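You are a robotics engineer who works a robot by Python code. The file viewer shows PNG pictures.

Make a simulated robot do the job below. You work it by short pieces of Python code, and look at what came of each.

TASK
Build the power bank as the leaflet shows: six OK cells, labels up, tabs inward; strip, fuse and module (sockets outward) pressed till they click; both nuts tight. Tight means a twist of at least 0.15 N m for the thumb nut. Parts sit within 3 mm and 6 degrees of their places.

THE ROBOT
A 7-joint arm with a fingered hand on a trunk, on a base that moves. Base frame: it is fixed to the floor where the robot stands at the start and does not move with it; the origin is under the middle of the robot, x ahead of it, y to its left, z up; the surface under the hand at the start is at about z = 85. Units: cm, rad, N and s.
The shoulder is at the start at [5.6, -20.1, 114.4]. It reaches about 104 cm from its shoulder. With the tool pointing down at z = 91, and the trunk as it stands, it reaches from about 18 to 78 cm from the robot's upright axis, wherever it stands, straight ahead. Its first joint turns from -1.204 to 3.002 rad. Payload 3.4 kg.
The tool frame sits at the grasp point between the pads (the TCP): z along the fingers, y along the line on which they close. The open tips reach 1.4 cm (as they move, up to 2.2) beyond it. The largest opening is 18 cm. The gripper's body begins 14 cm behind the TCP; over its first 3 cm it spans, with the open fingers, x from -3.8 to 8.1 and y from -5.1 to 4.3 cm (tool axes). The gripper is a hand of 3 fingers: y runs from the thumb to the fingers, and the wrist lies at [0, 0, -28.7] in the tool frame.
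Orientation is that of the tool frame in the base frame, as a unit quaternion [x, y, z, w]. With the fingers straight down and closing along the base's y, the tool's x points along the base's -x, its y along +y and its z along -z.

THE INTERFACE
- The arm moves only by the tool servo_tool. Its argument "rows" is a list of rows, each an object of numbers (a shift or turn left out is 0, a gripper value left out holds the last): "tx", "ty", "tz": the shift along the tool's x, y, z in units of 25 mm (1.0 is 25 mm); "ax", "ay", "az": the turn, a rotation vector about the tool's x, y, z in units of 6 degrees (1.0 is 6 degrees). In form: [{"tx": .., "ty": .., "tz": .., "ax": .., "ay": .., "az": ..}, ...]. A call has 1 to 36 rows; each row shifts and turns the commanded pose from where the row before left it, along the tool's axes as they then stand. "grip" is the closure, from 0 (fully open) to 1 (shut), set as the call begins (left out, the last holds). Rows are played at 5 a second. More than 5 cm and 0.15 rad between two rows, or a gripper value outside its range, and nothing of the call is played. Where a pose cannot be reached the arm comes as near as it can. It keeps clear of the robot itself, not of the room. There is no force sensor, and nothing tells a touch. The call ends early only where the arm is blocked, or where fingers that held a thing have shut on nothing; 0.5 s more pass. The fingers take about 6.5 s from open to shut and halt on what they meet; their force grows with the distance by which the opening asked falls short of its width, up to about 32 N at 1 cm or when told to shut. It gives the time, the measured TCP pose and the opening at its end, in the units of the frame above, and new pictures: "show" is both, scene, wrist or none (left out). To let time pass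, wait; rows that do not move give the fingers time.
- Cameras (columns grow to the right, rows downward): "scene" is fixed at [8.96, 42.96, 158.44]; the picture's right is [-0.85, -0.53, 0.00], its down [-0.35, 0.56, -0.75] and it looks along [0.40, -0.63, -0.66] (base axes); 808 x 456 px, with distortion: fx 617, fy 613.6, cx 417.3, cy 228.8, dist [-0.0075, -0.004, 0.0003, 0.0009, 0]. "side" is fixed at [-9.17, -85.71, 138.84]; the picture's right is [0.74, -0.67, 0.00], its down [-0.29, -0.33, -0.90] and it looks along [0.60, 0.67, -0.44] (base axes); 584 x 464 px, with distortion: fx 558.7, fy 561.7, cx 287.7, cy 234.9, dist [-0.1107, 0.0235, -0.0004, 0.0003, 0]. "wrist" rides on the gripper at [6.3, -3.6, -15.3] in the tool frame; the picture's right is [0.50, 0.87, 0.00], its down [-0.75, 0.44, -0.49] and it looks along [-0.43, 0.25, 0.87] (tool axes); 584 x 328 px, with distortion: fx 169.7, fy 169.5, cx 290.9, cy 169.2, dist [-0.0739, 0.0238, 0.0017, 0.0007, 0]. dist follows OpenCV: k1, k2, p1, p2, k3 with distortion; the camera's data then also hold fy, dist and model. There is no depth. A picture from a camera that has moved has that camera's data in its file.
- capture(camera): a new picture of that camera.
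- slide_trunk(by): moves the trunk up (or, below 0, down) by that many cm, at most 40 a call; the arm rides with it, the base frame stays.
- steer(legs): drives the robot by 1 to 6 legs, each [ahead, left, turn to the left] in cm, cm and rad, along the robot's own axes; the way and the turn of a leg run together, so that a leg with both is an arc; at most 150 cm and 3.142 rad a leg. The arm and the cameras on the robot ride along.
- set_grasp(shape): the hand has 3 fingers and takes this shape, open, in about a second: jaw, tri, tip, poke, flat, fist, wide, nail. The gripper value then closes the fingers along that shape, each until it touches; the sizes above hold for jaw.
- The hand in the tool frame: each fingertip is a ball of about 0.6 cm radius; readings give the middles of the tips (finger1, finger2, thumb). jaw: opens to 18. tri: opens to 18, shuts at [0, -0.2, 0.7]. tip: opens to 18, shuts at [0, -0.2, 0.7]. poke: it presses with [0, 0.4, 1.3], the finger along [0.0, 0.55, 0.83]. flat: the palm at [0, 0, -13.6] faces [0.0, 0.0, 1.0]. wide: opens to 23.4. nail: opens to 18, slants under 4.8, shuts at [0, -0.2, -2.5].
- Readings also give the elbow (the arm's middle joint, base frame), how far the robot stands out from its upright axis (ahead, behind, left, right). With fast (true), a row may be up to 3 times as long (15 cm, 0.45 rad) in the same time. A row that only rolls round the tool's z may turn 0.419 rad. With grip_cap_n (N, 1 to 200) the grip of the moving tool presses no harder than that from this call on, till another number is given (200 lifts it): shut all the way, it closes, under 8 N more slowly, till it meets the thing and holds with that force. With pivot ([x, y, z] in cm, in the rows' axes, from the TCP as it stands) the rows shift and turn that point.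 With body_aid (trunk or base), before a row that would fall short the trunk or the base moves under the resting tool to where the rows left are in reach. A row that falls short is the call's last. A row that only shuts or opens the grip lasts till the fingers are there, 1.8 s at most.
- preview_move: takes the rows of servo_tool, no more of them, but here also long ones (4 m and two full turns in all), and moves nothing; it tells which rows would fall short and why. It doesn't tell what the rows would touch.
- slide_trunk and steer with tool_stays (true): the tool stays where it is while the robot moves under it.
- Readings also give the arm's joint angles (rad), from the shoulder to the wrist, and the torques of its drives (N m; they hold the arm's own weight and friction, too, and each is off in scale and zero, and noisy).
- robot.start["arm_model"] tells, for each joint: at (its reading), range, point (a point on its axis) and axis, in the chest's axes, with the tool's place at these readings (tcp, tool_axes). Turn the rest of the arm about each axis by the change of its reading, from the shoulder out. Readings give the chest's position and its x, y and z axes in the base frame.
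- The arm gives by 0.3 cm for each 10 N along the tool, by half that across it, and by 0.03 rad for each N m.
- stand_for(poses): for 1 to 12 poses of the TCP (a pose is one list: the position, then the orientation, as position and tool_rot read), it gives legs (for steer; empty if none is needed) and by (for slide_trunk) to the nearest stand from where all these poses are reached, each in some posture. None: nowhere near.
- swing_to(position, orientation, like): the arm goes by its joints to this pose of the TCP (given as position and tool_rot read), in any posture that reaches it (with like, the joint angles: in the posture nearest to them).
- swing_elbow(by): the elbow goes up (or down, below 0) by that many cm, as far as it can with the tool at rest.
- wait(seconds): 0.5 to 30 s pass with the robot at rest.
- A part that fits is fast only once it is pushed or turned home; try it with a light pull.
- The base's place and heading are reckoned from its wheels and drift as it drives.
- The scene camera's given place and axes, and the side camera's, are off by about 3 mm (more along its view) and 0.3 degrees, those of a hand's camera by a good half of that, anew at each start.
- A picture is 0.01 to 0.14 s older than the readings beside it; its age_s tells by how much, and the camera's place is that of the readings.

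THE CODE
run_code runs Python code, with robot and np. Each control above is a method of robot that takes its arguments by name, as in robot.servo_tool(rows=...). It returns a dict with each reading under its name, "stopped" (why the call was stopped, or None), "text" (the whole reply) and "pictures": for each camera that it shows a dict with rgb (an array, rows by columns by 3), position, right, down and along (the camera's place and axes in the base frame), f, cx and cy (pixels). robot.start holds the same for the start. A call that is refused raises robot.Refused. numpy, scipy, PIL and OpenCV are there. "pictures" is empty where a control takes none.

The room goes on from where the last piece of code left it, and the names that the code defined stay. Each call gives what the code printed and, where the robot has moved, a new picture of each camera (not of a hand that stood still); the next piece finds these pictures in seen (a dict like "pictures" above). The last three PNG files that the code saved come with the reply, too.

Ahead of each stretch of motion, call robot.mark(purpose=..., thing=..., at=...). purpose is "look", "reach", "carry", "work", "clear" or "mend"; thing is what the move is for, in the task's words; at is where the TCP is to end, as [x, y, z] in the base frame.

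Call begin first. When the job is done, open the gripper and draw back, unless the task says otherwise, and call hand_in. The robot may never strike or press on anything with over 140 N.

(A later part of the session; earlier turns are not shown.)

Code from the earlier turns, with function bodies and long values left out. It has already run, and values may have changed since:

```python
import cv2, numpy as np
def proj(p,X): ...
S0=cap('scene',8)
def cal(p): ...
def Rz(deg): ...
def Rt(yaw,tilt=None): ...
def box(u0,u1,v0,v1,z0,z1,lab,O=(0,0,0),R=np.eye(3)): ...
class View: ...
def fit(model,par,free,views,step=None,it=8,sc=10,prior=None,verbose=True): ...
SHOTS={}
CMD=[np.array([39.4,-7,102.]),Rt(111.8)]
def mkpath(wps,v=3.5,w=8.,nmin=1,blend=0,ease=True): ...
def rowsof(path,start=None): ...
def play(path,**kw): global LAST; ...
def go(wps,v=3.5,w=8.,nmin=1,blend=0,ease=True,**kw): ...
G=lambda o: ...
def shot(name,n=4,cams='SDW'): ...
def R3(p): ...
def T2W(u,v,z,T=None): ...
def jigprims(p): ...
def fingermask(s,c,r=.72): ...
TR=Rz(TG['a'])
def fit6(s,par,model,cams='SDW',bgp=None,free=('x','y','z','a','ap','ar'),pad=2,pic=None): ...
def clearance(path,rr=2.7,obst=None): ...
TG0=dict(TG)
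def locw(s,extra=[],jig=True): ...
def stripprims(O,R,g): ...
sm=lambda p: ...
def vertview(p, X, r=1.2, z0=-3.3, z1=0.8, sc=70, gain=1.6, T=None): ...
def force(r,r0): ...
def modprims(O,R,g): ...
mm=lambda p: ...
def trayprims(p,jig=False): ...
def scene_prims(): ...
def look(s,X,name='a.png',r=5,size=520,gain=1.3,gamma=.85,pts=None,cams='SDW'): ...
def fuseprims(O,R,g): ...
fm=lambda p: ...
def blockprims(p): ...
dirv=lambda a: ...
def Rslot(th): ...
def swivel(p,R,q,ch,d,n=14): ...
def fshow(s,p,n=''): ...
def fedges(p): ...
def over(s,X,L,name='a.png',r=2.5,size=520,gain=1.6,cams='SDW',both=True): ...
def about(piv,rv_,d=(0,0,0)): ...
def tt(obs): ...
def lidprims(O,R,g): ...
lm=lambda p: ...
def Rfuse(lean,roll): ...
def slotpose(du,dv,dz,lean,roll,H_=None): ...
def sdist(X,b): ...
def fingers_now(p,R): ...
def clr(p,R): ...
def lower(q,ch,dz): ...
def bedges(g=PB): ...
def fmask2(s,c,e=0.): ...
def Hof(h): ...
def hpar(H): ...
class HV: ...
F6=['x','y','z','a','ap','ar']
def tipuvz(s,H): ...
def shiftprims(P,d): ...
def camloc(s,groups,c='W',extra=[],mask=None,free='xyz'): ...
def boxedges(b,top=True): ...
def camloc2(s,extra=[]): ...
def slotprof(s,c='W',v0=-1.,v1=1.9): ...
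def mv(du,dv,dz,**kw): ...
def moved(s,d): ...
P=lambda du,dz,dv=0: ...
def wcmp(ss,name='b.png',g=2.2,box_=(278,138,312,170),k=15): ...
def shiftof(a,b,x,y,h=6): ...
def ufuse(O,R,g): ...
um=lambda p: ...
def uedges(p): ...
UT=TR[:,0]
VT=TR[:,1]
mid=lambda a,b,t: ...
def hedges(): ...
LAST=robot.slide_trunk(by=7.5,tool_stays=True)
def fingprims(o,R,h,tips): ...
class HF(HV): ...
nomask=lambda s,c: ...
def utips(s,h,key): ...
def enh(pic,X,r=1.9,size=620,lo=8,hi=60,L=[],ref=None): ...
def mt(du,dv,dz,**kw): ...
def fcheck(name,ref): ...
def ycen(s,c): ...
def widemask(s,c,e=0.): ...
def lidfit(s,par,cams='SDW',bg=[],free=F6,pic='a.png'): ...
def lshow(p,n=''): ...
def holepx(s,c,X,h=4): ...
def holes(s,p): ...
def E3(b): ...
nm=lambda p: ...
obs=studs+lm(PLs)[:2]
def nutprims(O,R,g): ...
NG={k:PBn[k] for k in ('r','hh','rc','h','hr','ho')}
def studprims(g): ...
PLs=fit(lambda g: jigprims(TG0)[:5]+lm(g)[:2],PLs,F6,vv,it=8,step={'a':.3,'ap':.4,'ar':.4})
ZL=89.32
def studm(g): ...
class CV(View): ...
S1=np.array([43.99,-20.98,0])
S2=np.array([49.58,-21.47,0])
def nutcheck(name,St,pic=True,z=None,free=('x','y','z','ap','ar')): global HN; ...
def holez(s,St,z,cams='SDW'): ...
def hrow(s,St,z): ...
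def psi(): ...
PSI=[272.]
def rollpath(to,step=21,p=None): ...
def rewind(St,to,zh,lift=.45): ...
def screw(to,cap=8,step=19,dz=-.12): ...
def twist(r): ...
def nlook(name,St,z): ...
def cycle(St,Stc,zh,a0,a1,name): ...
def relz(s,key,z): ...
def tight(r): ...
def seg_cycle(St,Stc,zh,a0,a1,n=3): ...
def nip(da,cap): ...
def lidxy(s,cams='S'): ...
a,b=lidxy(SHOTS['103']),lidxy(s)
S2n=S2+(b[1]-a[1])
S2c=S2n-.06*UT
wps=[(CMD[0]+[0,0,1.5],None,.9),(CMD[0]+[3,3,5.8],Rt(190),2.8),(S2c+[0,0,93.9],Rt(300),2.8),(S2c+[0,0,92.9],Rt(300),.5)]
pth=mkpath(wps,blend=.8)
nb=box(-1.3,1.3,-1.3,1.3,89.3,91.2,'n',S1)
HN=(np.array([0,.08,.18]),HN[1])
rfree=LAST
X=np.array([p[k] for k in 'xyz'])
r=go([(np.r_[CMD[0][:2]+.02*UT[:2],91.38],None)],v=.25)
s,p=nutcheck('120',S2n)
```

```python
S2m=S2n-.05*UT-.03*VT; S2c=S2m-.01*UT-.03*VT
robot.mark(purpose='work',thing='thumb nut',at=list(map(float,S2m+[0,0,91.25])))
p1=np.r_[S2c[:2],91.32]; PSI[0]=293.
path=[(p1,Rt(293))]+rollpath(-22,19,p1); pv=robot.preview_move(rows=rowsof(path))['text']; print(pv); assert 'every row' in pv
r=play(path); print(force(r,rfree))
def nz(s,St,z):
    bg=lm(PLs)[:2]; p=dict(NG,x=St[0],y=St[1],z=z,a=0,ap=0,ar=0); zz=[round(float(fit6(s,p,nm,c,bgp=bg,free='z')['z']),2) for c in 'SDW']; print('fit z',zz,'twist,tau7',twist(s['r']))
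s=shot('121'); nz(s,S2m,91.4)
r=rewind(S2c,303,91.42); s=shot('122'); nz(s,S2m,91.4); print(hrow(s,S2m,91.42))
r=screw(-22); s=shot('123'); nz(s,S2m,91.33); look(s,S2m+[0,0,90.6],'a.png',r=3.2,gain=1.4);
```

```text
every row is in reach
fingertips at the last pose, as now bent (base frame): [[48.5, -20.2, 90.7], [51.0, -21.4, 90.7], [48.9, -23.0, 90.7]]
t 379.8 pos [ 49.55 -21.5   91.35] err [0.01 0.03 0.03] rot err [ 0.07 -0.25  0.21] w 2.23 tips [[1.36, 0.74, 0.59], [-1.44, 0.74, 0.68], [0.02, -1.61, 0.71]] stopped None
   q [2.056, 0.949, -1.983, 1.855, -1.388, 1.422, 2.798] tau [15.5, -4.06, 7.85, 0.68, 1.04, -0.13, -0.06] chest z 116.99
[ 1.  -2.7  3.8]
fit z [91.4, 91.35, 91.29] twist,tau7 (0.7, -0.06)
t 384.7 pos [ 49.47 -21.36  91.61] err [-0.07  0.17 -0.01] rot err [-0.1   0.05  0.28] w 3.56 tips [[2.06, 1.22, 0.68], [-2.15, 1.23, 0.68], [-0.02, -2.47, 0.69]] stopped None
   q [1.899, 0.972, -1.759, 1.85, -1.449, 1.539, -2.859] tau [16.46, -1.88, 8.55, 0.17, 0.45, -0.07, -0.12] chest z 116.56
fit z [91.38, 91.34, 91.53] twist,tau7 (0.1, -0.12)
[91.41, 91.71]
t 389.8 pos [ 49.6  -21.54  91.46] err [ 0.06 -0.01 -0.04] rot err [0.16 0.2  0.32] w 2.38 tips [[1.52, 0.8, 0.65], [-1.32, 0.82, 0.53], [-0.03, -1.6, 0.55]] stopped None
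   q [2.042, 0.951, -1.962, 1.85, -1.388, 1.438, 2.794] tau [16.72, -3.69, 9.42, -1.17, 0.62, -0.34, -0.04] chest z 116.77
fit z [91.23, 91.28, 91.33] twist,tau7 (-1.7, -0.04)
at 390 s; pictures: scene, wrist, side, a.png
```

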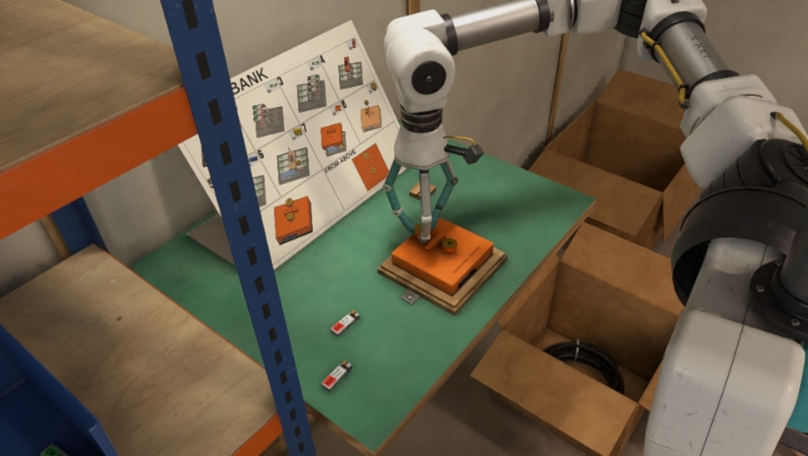

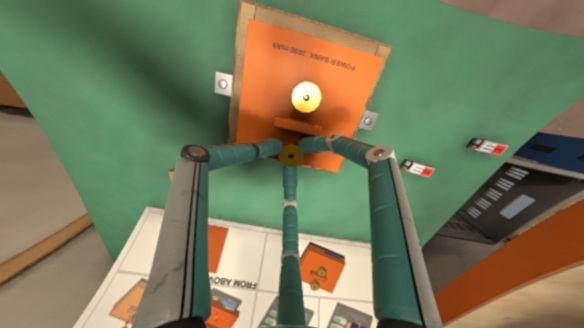

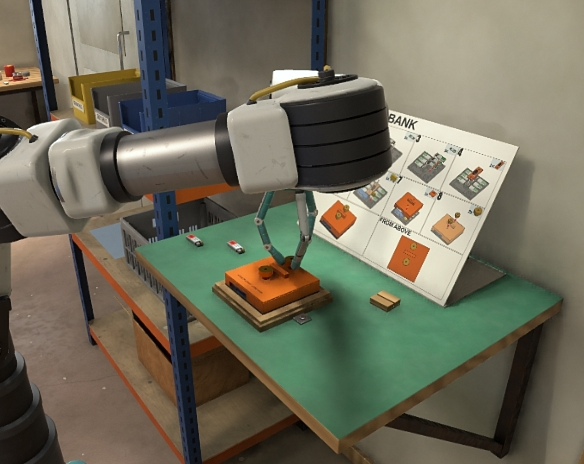

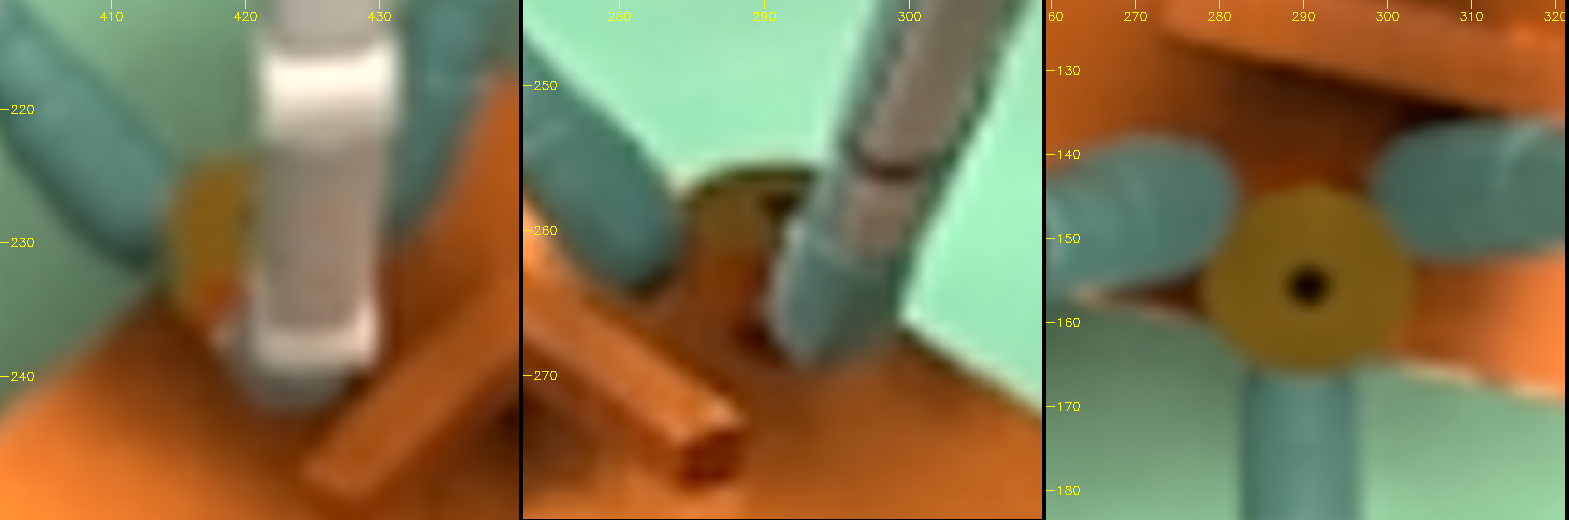

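```python
for k,z in (('124',91.34),('125',91.27)):
    r=rewind(S2c,303,z); s=shot(k+'a'); print(hrow(s,S2m,z))
    r=screw(-22); s=shot(k); nz(s,S2m,z-.1)
    if tight(r): break
look(s,S2m+[0,0,90.6],'a.png',r=3.2,gain=1.4);
```

```text
t 394.7 pos [ 49.51 -21.32  91.66] err [-0.03  0.21  0.12] rot err [-0.15  0.21  0.38] w 3.6 tips [[2.04, 1.23, 0.72], [-2.13, 1.15, 0.83], [-0.02, -2.28, 0.64]] stopped None
   q [1.869, 0.972, -1.73, 1.848, -1.463, 1.553, -2.859] tau [16.13, -1.67, 7.97, 0.46, -0.03, -0.24, -0.14] chest z 116.87
[91.31, 91.64]
t 399.7 pos [ 49.61 -21.5   91.31] err [ 0.07  0.03 -0.11] rot err [-0.02 -0.11  0.21] w 2.46 tips [[1.36, 0.74, 0.62], [-1.44, 0.62, 0.59], [0.04, -1.58, 0.53]] stopped None
   q [2.047, 0.951, -1.967, 1.855, -1.391, 1.433, 2.8] tau [17.06, -2.39, 8.78, 0.25, 0.61, 0.36, -0.04] chest z 116.76
fit z [91.25, 91.16, 91.31] twist,tau7 (2.2, -0.04)
t 404.6 pos [ 49.34 -21.41  91.57] err [-0.2   0.12  0.1 ] rot err [0.16 0.3  0.03] w 3.56 tips [[2.03, 1.25, 0.68], [-2.02, 1.2, 0.77], [0.04, -2.29, 0.7]] stopped None
   q [1.876, 0.974, -1.737, 1.847, -1.456, 1.548, -2.861] tau [15.3, -1.39, 6.85, 0.58, -0.27, -0.14, -0.2] chest z 116.74
[91.28, 91.37]
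t 409.7 pos [ 49.45 -21.54  91.19] err [-0.09 -0.01 -0.16] rot err [ 0.13  0.09 -0.01] w 2.48 tips [[1.4, 0.69, 0.65], [-1.43, 0.87, 0.74], [-0.01, -1.59, 0.59]] stopped None
   q [1.995, 0.958, -1.915, 1.85, -1.41, 1.454, 2.806] tau [17.97, -2.62, 10.52, -0.95, 0.48, -0.24, -0.07] chest z 117.15
fit z [91.14, 91.09, 91.27] twist,tau7 (-1.8, -0.07)
at 410 s; pictures: scene, wrist, side, a.png
```

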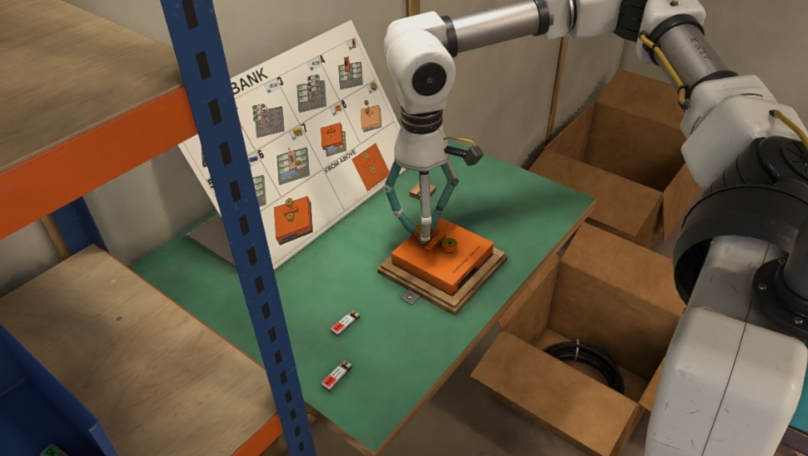

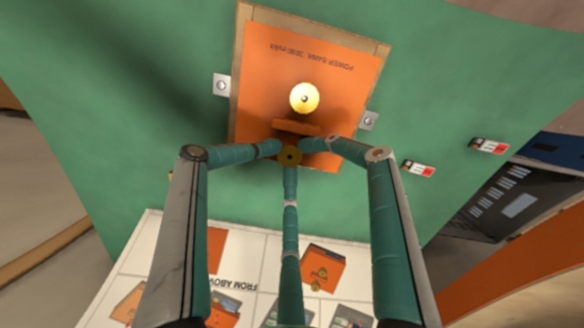

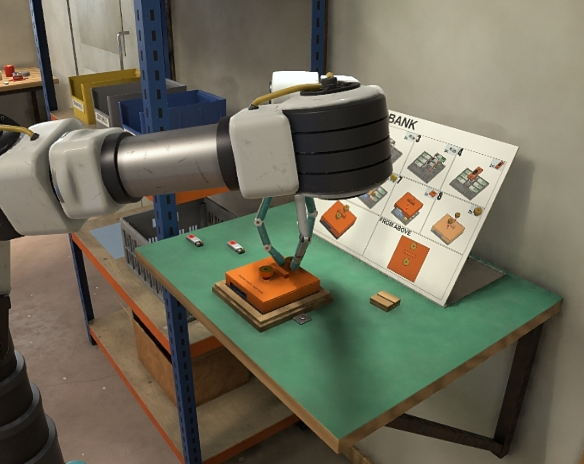

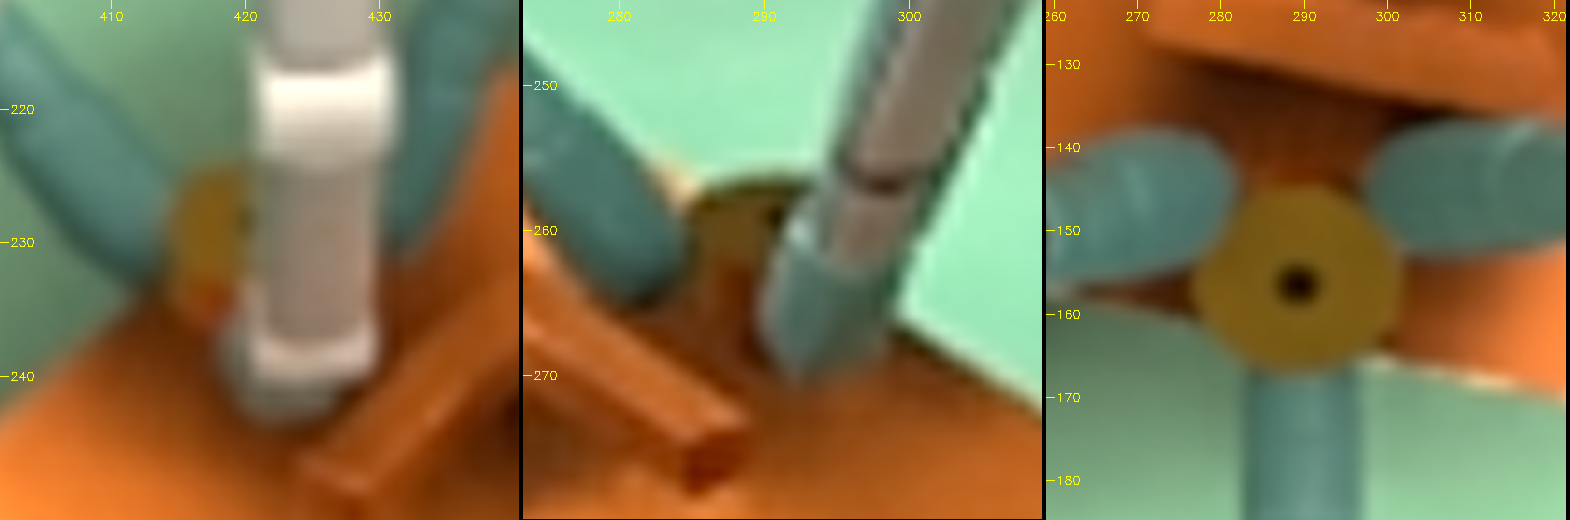

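```python
def rewind(St,to,zh,lift=.5,op=3.3):
    a=PSI[0]; p0=CMD[0].copy(); p1=np.r_[St[:2],zh+.2]; pa=rollpath(to,22.5); n=len(pa); path=[(p0,CMD[1].copy())]
    for i,(pp,RR) in enumerate(pa):
        up=lift*min(1,(i+1)/1.5,(n-1-i)/1.2); path.append((p1+[0,0,up],RR))
    return play(path,grip=G(op),fast=True)
rewind(S2c,307,91.2)
r=screw(185,cap=10,dz=-.08); print('   ',round(PSI[0]),twist(r))
for a in (135,95,55,15):
    if tight(r): break
    r=play(rollpath(a,15)); print('   ',round(PSI[0]),twist(r))
s=shot('126'); nz(s,S2m,91.13); look(s,S2m+[0,0,90.5],'a.png',r=3.2,gain=1.4);
```

```text
t 414.4 pos [ 49.54 -21.68  91.45] err [-0.   -0.15  0.05] rot err [0.31 0.1  0.13] w 3.14 tips [[2.03, 1.05, 0.76], [-2.11, 1.15, 0.79], [-0.01, -2.22, 0.65]] stopped None
   q [1.864, 0.979, -1.728, 1.848, -1.464, 1.548, -2.932] tau [16.73, -1.04, 8.99, 0.91, 0.85, -0.04, -0.16] chest z 116.75
t 417.5 pos [ 49.53 -21.48  91.33] err [-0.01  0.05  0.01] rot err [0.21 0.35 0.16] w 2.06 tips [[1.31, 0.77, 0.67], [-1.4, 0.78, 0.77], [-0.05, -1.62, 0.69]] stopped None
   q [1.904, 0.972, -1.785, 1.845, -1.447, 1.522, -0.805] tau [16.63, -0.75, 8.9, -0.31, 0.26, -0.11, -0.07] chest z 116.72
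    185 (-0.2, -0.07)
t 419.2 pos [ 49.52 -21.49  91.31] err [-0.02  0.04 -0.01] rot err [-0.11  0.04  0.08] w 2.18 tips [[1.31, 0.77, 0.67], [-1.53, 0.77, 0.76], [-0.01, -1.46, 0.74]] stopped None
   q [1.943, 0.969, -1.827, 1.852, -1.436, 1.503, 0.072] tau [17.95, -2.37, 9.14, 0.6, 0.7, -0.08, -0.1] chest z 116.69
    135 (1.2, -0.1)
t 420.7 pos [ 49.5  -21.48  91.31] err [-0.04  0.05 -0.01] rot err [ 0.07  0.25 -0.06] w 2.08 tips [[1.37, 0.7, 0.71], [-1.37, 0.83, 0.7], [-0.01, -1.46, 0.74]] stopped None
   q [1.946, 0.965, -1.841, 1.848, -1.433, 1.494, 0.77] tau [16.63, -2.9, 9.33, 0.59, 1.15, -0.33, 0.0] chest z 116.93
    95 (-1.5, 0.0)
t 422.1 pos [ 49.46 -21.66  91.32] err [-0.08 -0.13 -0.  ] rot err [-0.15  0.05  0.28] w 2.02 tips [[1.52, 0.51, 0.74], [-1.23, 1.0, 0.67], [-0.01, -1.46, 0.74]] stopped None
   q [1.96, 0.963, -1.859, 1.85, -1.429, 1.487, 1.463] tau [16.52, -3.5, 9.86, 0.36, 1.16, -0.58, 0.13] chest z 116.95
    55 (-7.2, 0.13)
fit z [91.07, 91.03, 91.19] twist,tau7 (-7.2, 0.13)
at 422 s; pictures: scene, wrist, side, a.png
```

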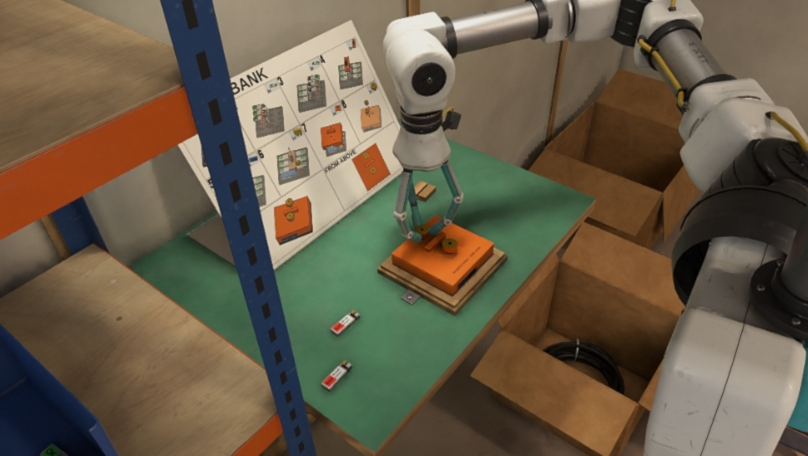

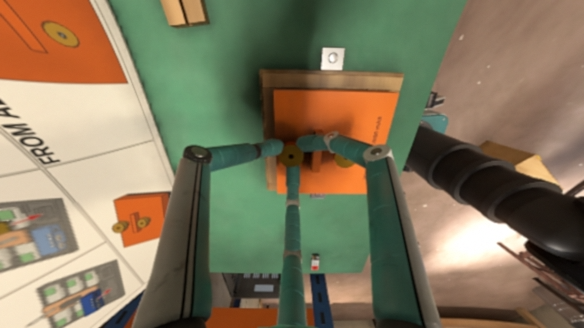

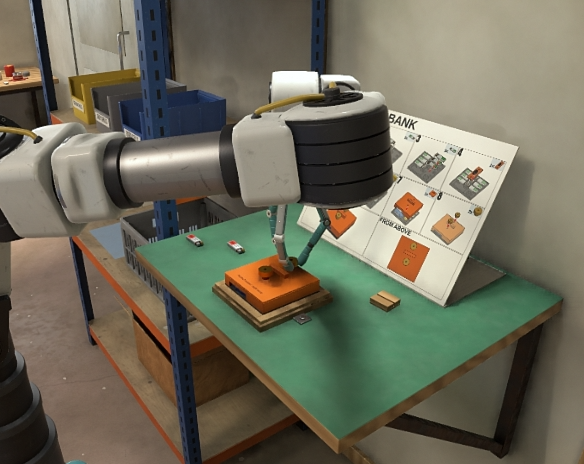

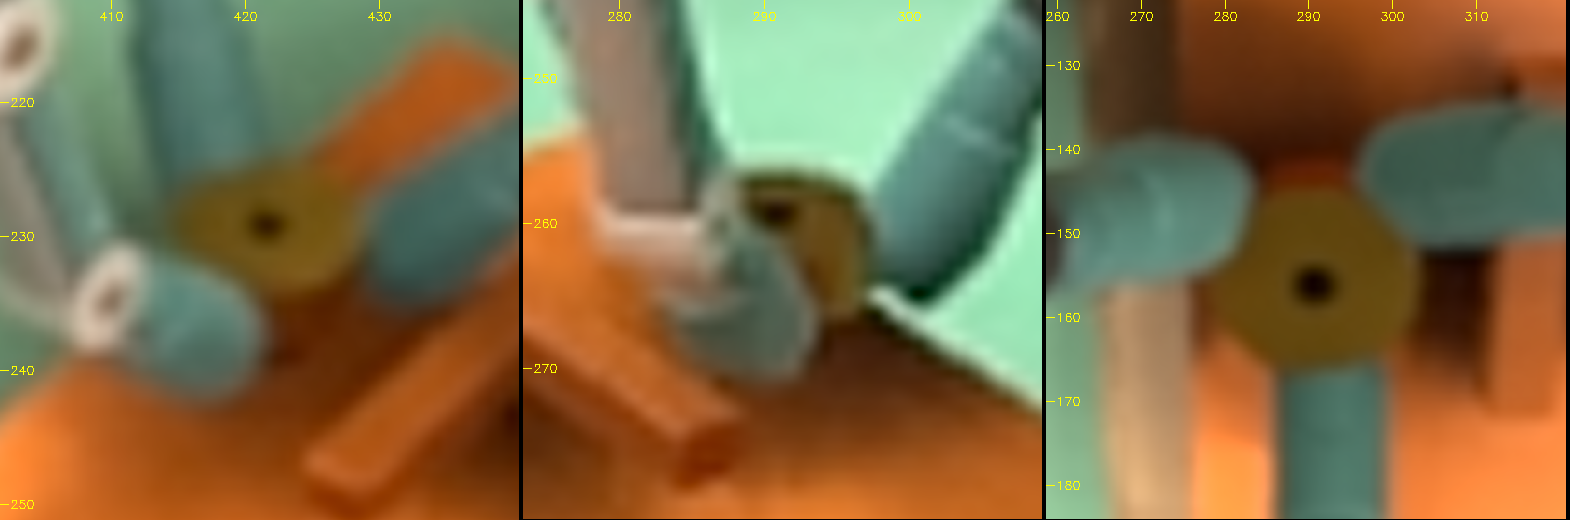

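```python
r=nip(14,16)
s=shot('127'); nz(s,S2m,91.13); look(s,S2m+[0,0,90.5],'a.png',r=3.2,gain=1.4);
```

```text
t 423.4 pos [ 49.45 -21.69  91.29] err [-0.09 -0.16 -0.03] rot err [-0.08  0.21  0.58] w 2.05 tips [[1.39, 0.58, 0.68], [-1.27, 1.04, 0.7], [-0.05, -1.4, 0.53]] stopped None
   q [1.991, 0.958, -1.894, 1.85, -1.414, 1.471, 1.698] tau [16.97, -3.76, 9.95, 0.04, 1.18, -0.96, 0.19] chest z 116.68
   psi 41 twist -6.4 torque 0.28
fit z [90.96, 91.06, 91.29] twist,tau7 (-6.4, 0.19)
at 423 s; pictures: scene, wrist, side, a.png
```

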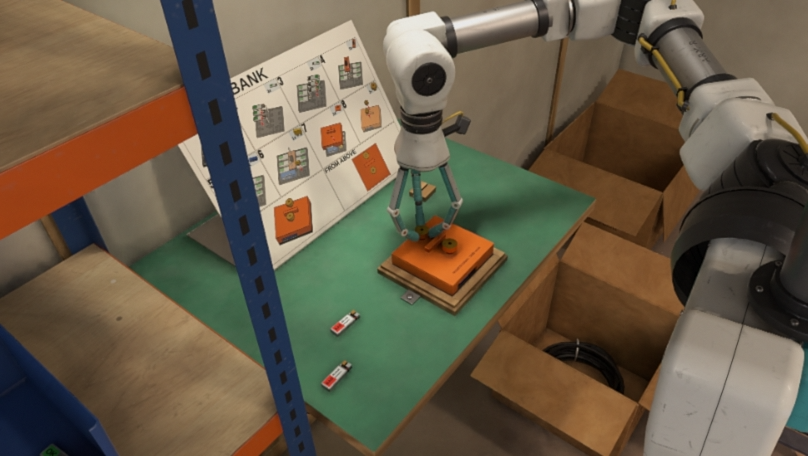

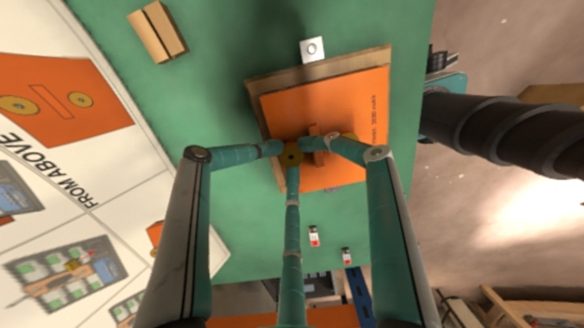

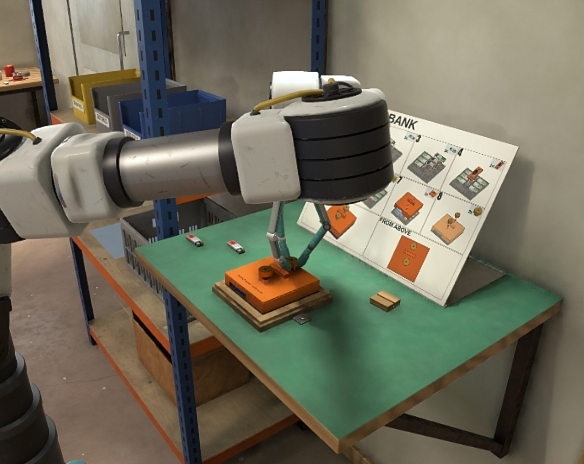

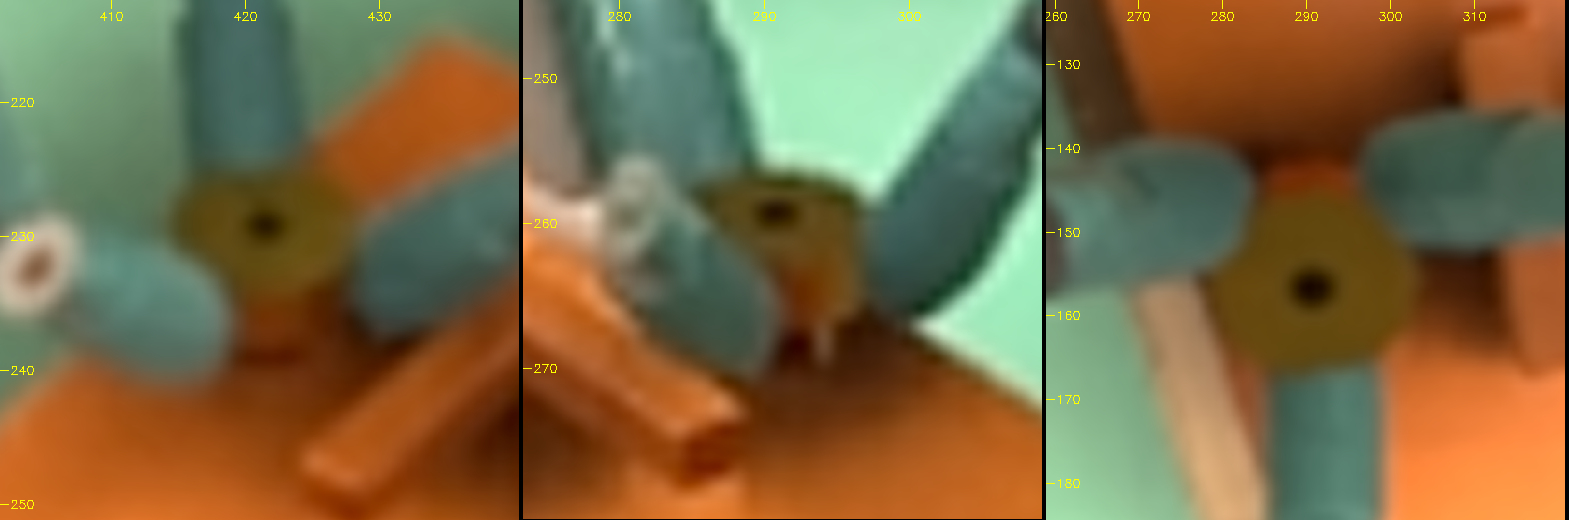

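```python
p0=CMD[0].copy(); R0_=CMD[1].copy(); pe=p0+[-4,0,16]
robot.mark(purpose='clear',thing='thumb nut',at=list(map(float,pe)))
r=play([(p0,R0_),(p0+[0,0,.35],R0_),(p0+[0,0,1.1],R0_),(p0+[0,0,2.1],R0_)],grip=G(3.3))
print(clearance(mkpath([(pe,None)]),9.6))
r=go([(pe,None)],v=1.5,grip=0.0)
s=shot('128')
g=fit(lambda g: jigprims(TG0)[:5]+lm(g)[:2],dict(PLs,z=ZL,ap=0,ar=0),F6,[View(s[c],lm(PLs),pad=3,ss=3) for c in 'SD'],it=8,step={'a':.3,'ap':.4,'ar':.4}); lshow(g)
for St in (S1,S2m):
    q=fit6(s,dict(NG,x=St[0],y=St[1],z=91.1,a=0,ap=0,ar=0),nm,'SD',bgp=lm(g)[:2],free='xyz'); print(((np.array([q[k]-g[k] for k in 'xyz']))@R3(g)).round(2))
for X in ([51.3,-2.4,85.9],[46.6,5.8,85.9]): print('BAD cell px shift',shiftof(S0,s['S'],*np.round(proj(cal(s['S']),np.array(X))).astype(int),8))
look(s,T2W(0,0,2),'a.png',r=10.5,size=780,gain=1.2,cams='SD');
```

```text
t 426.1 pos [ 49.43 -21.51  93.41] err [-0.11  0.02 -0.01] rot err [0.07 0.15 0.22] w 3.15 tips [[2.01, 1.26, 0.78], [-1.89, 1.21, 0.73], [0.0, -2.28, 0.79]] stopped None
   q [2.018, 0.96, -1.873, 1.843, -1.386, 1.511, 1.702] tau [17.42, -3.19, 9.08, -0.11, 0.77, -0.14, -0.1] chest z 116.78
{'leaflet': (12.25, 0, 55), 'shelf': (23.92, 0, 31), 'wall': (29.0, 0, 55)}
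t 429.0 pos [ 45.6  -21.43 107.29] err [ 0.06  0.1  -0.03] rot err [0.07 0.15 0.22] w 17.92 tips [[8.42, 4.77, 0.77], [-8.46, 4.83, 0.74], [0.08, -9.62, 0.72]] stopped None
   q [2.211, 0.969, -1.749, 1.848, -1.204, 1.752, 1.737] tau [16.01, -4.83, 8.85, -1.87, 0.78, -0.08, -0.15] chest z 116.9
{'x': 45.127, 'y': -21.097, 'z': 89.333, 'a': -5.195, 'ap': -0.168, 'ar': -0.264} rms 9.7
 holes [[-1.105, -0.005, 2.601], [4.477, -0.026, 2.618]] yaw -0.22 tilt -0.17 -0.26
[-1.21  0.01  1.81]
[4.31 0.03 1.79]
BAD cell px shift [-0.01 -0.01]
BAD cell px shift [ 0. -0.]
at 429 s; pictures: scene, wrist, side, a.png
```

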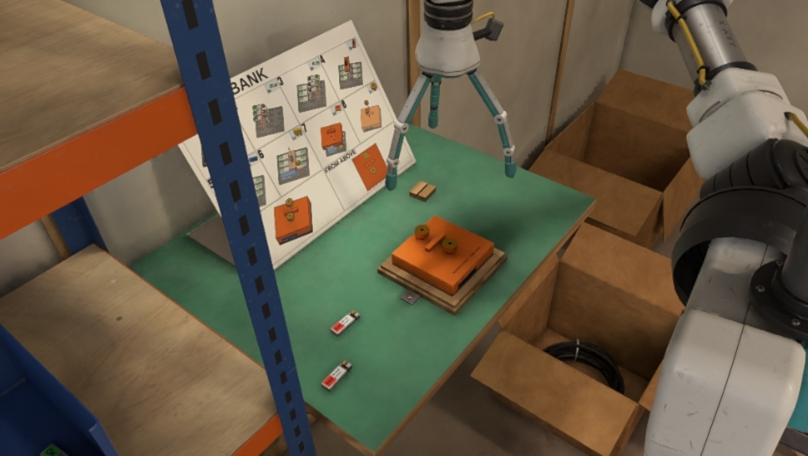

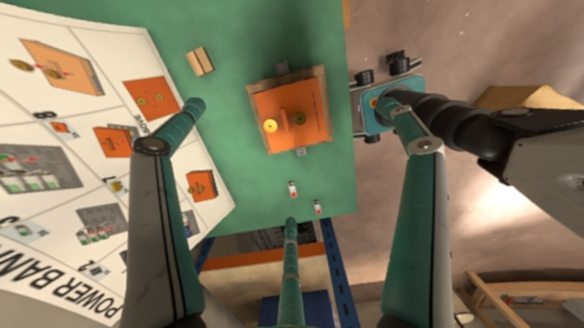

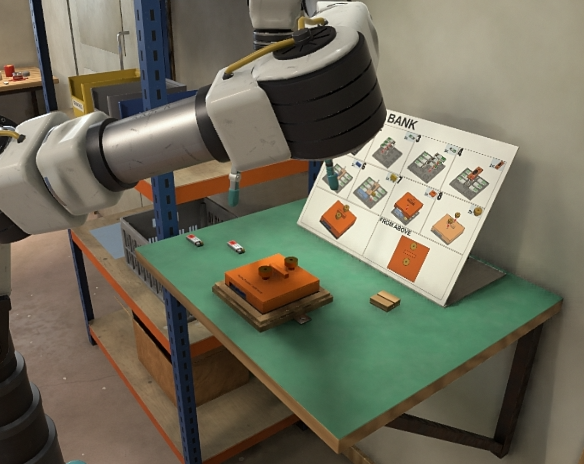

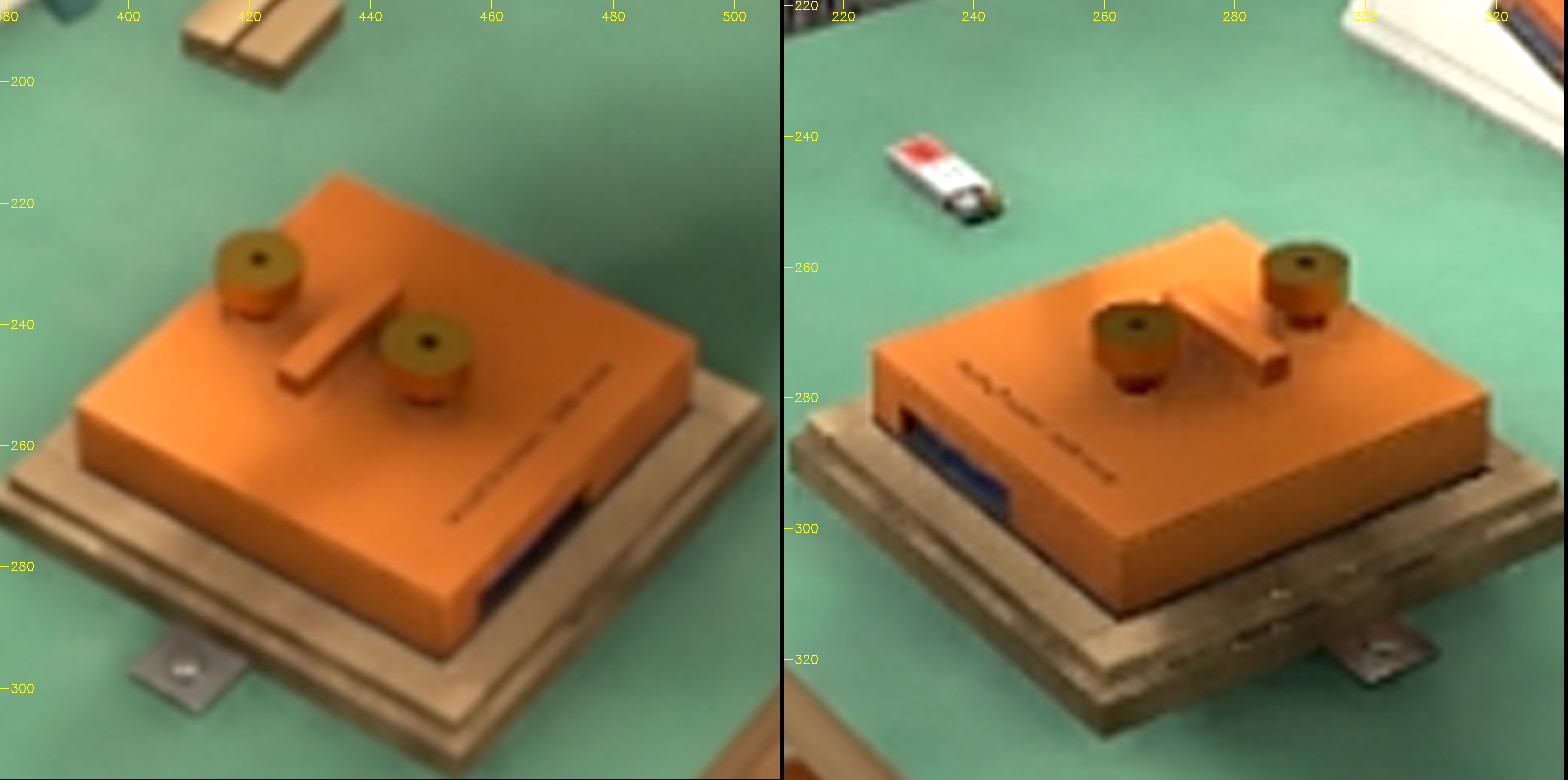

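```python
from PIL import Image
for c in ["scene","side","wrist"]:
    r = robot.capture(camera=c)
    im = Image.fromarray(r["pictures"][c]["rgb"])
    im.resize((im.width*2, im.height*2), Image.LANCZOS).save(f"final_{c}.png")
print(r["text"][:900])
```

```text
taken
at 429 s; pictures: final_scene.png, final_side.png, final_wrist.png
```

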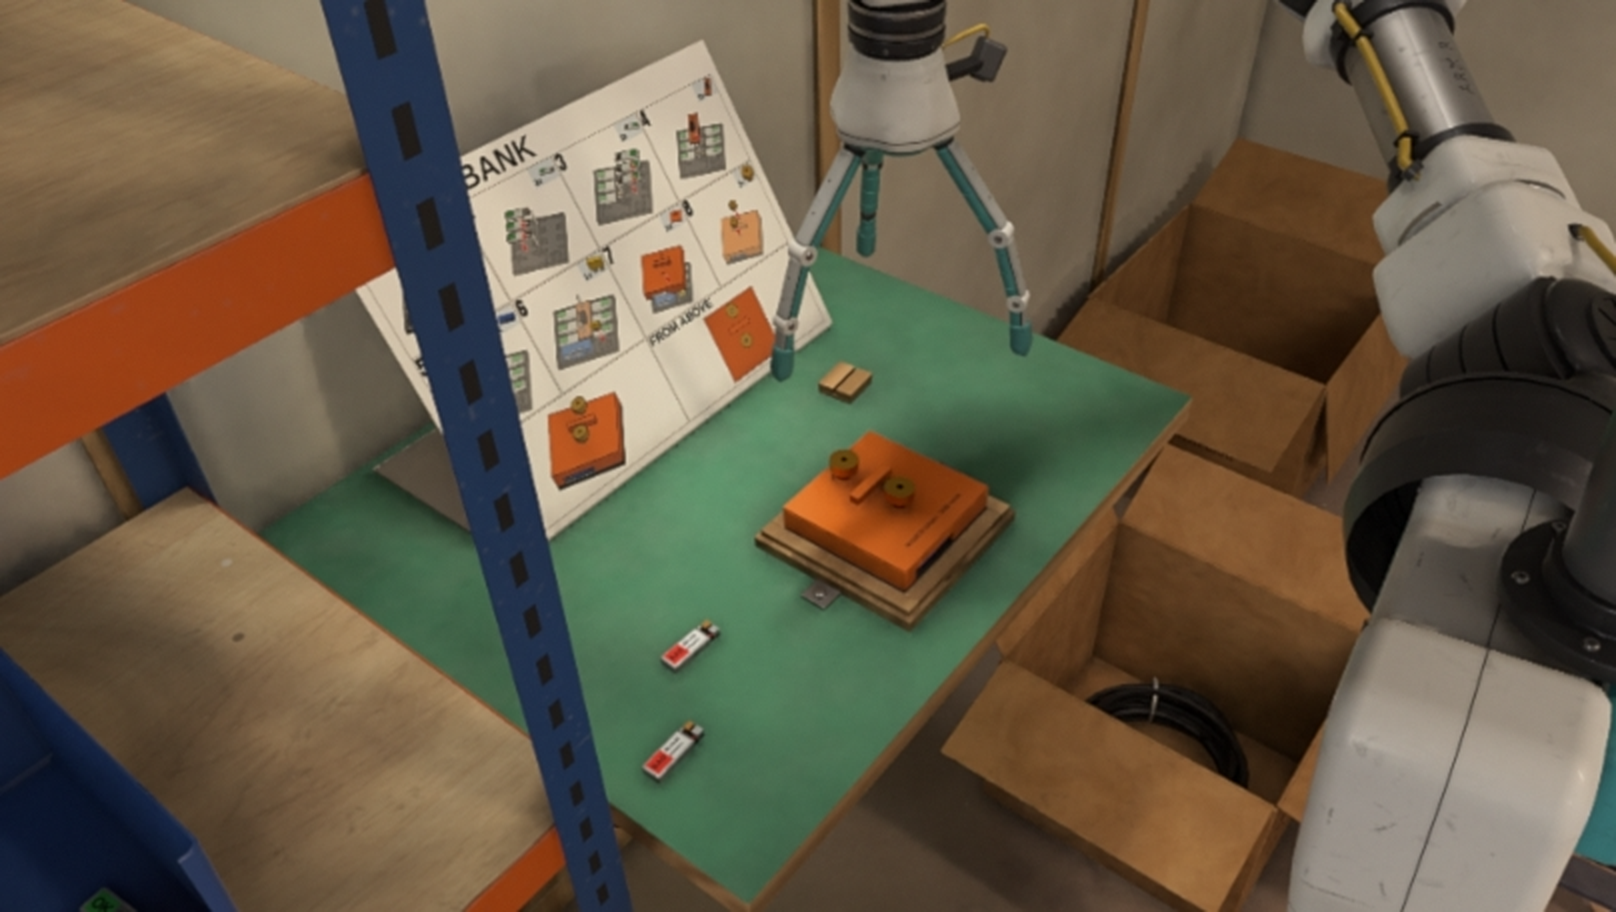

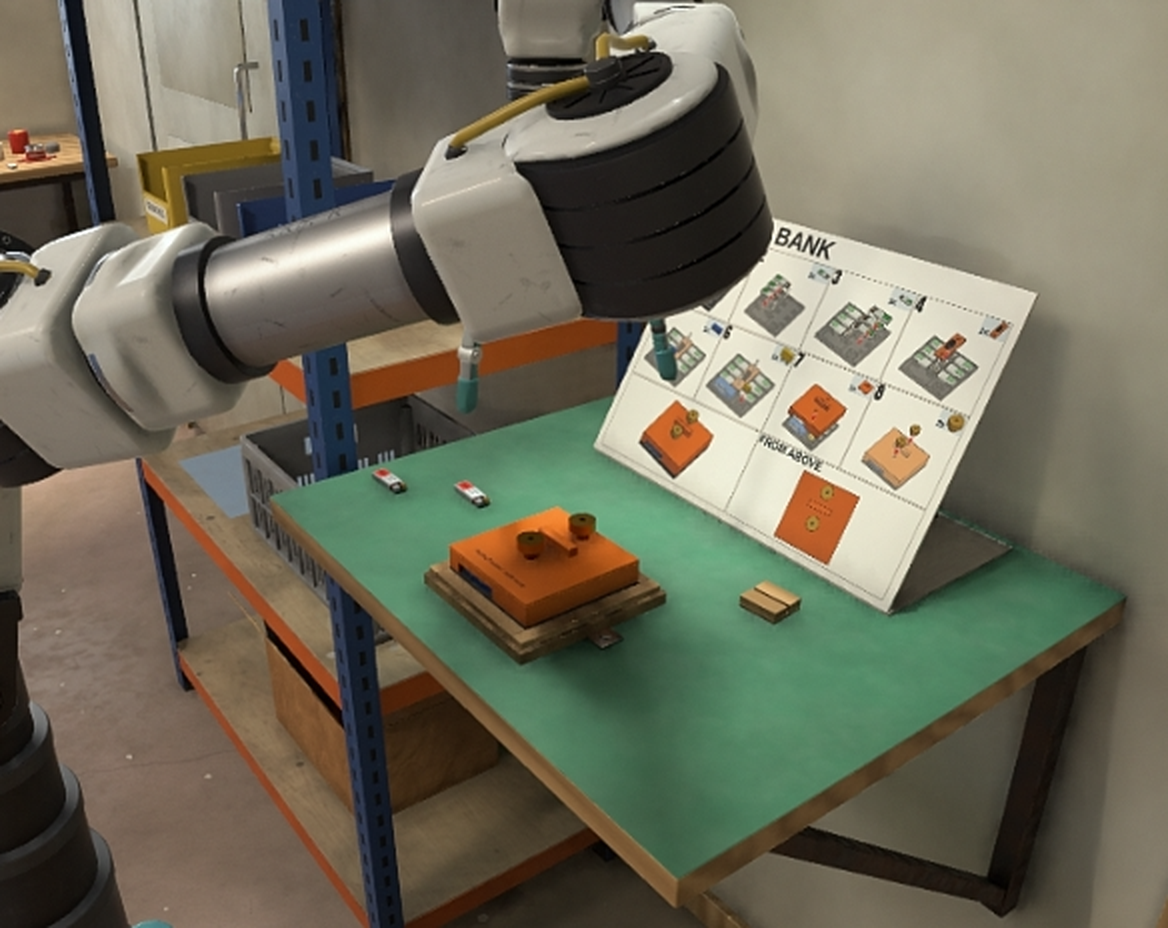

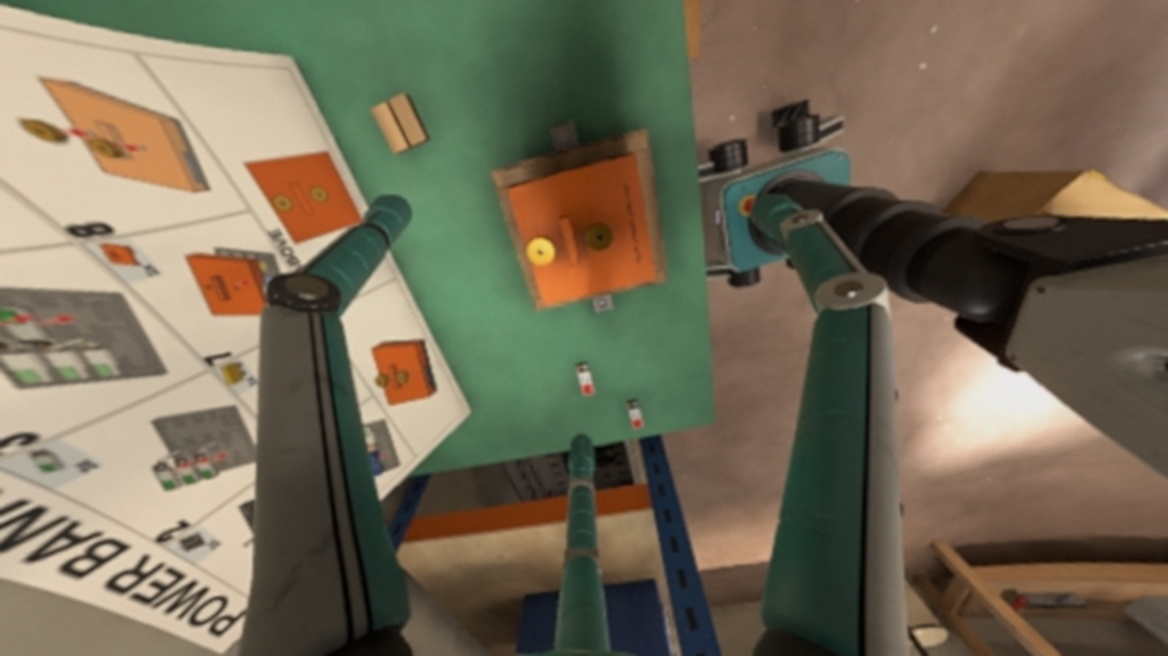

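Request:
hand_in()

```text
Handed in.
```

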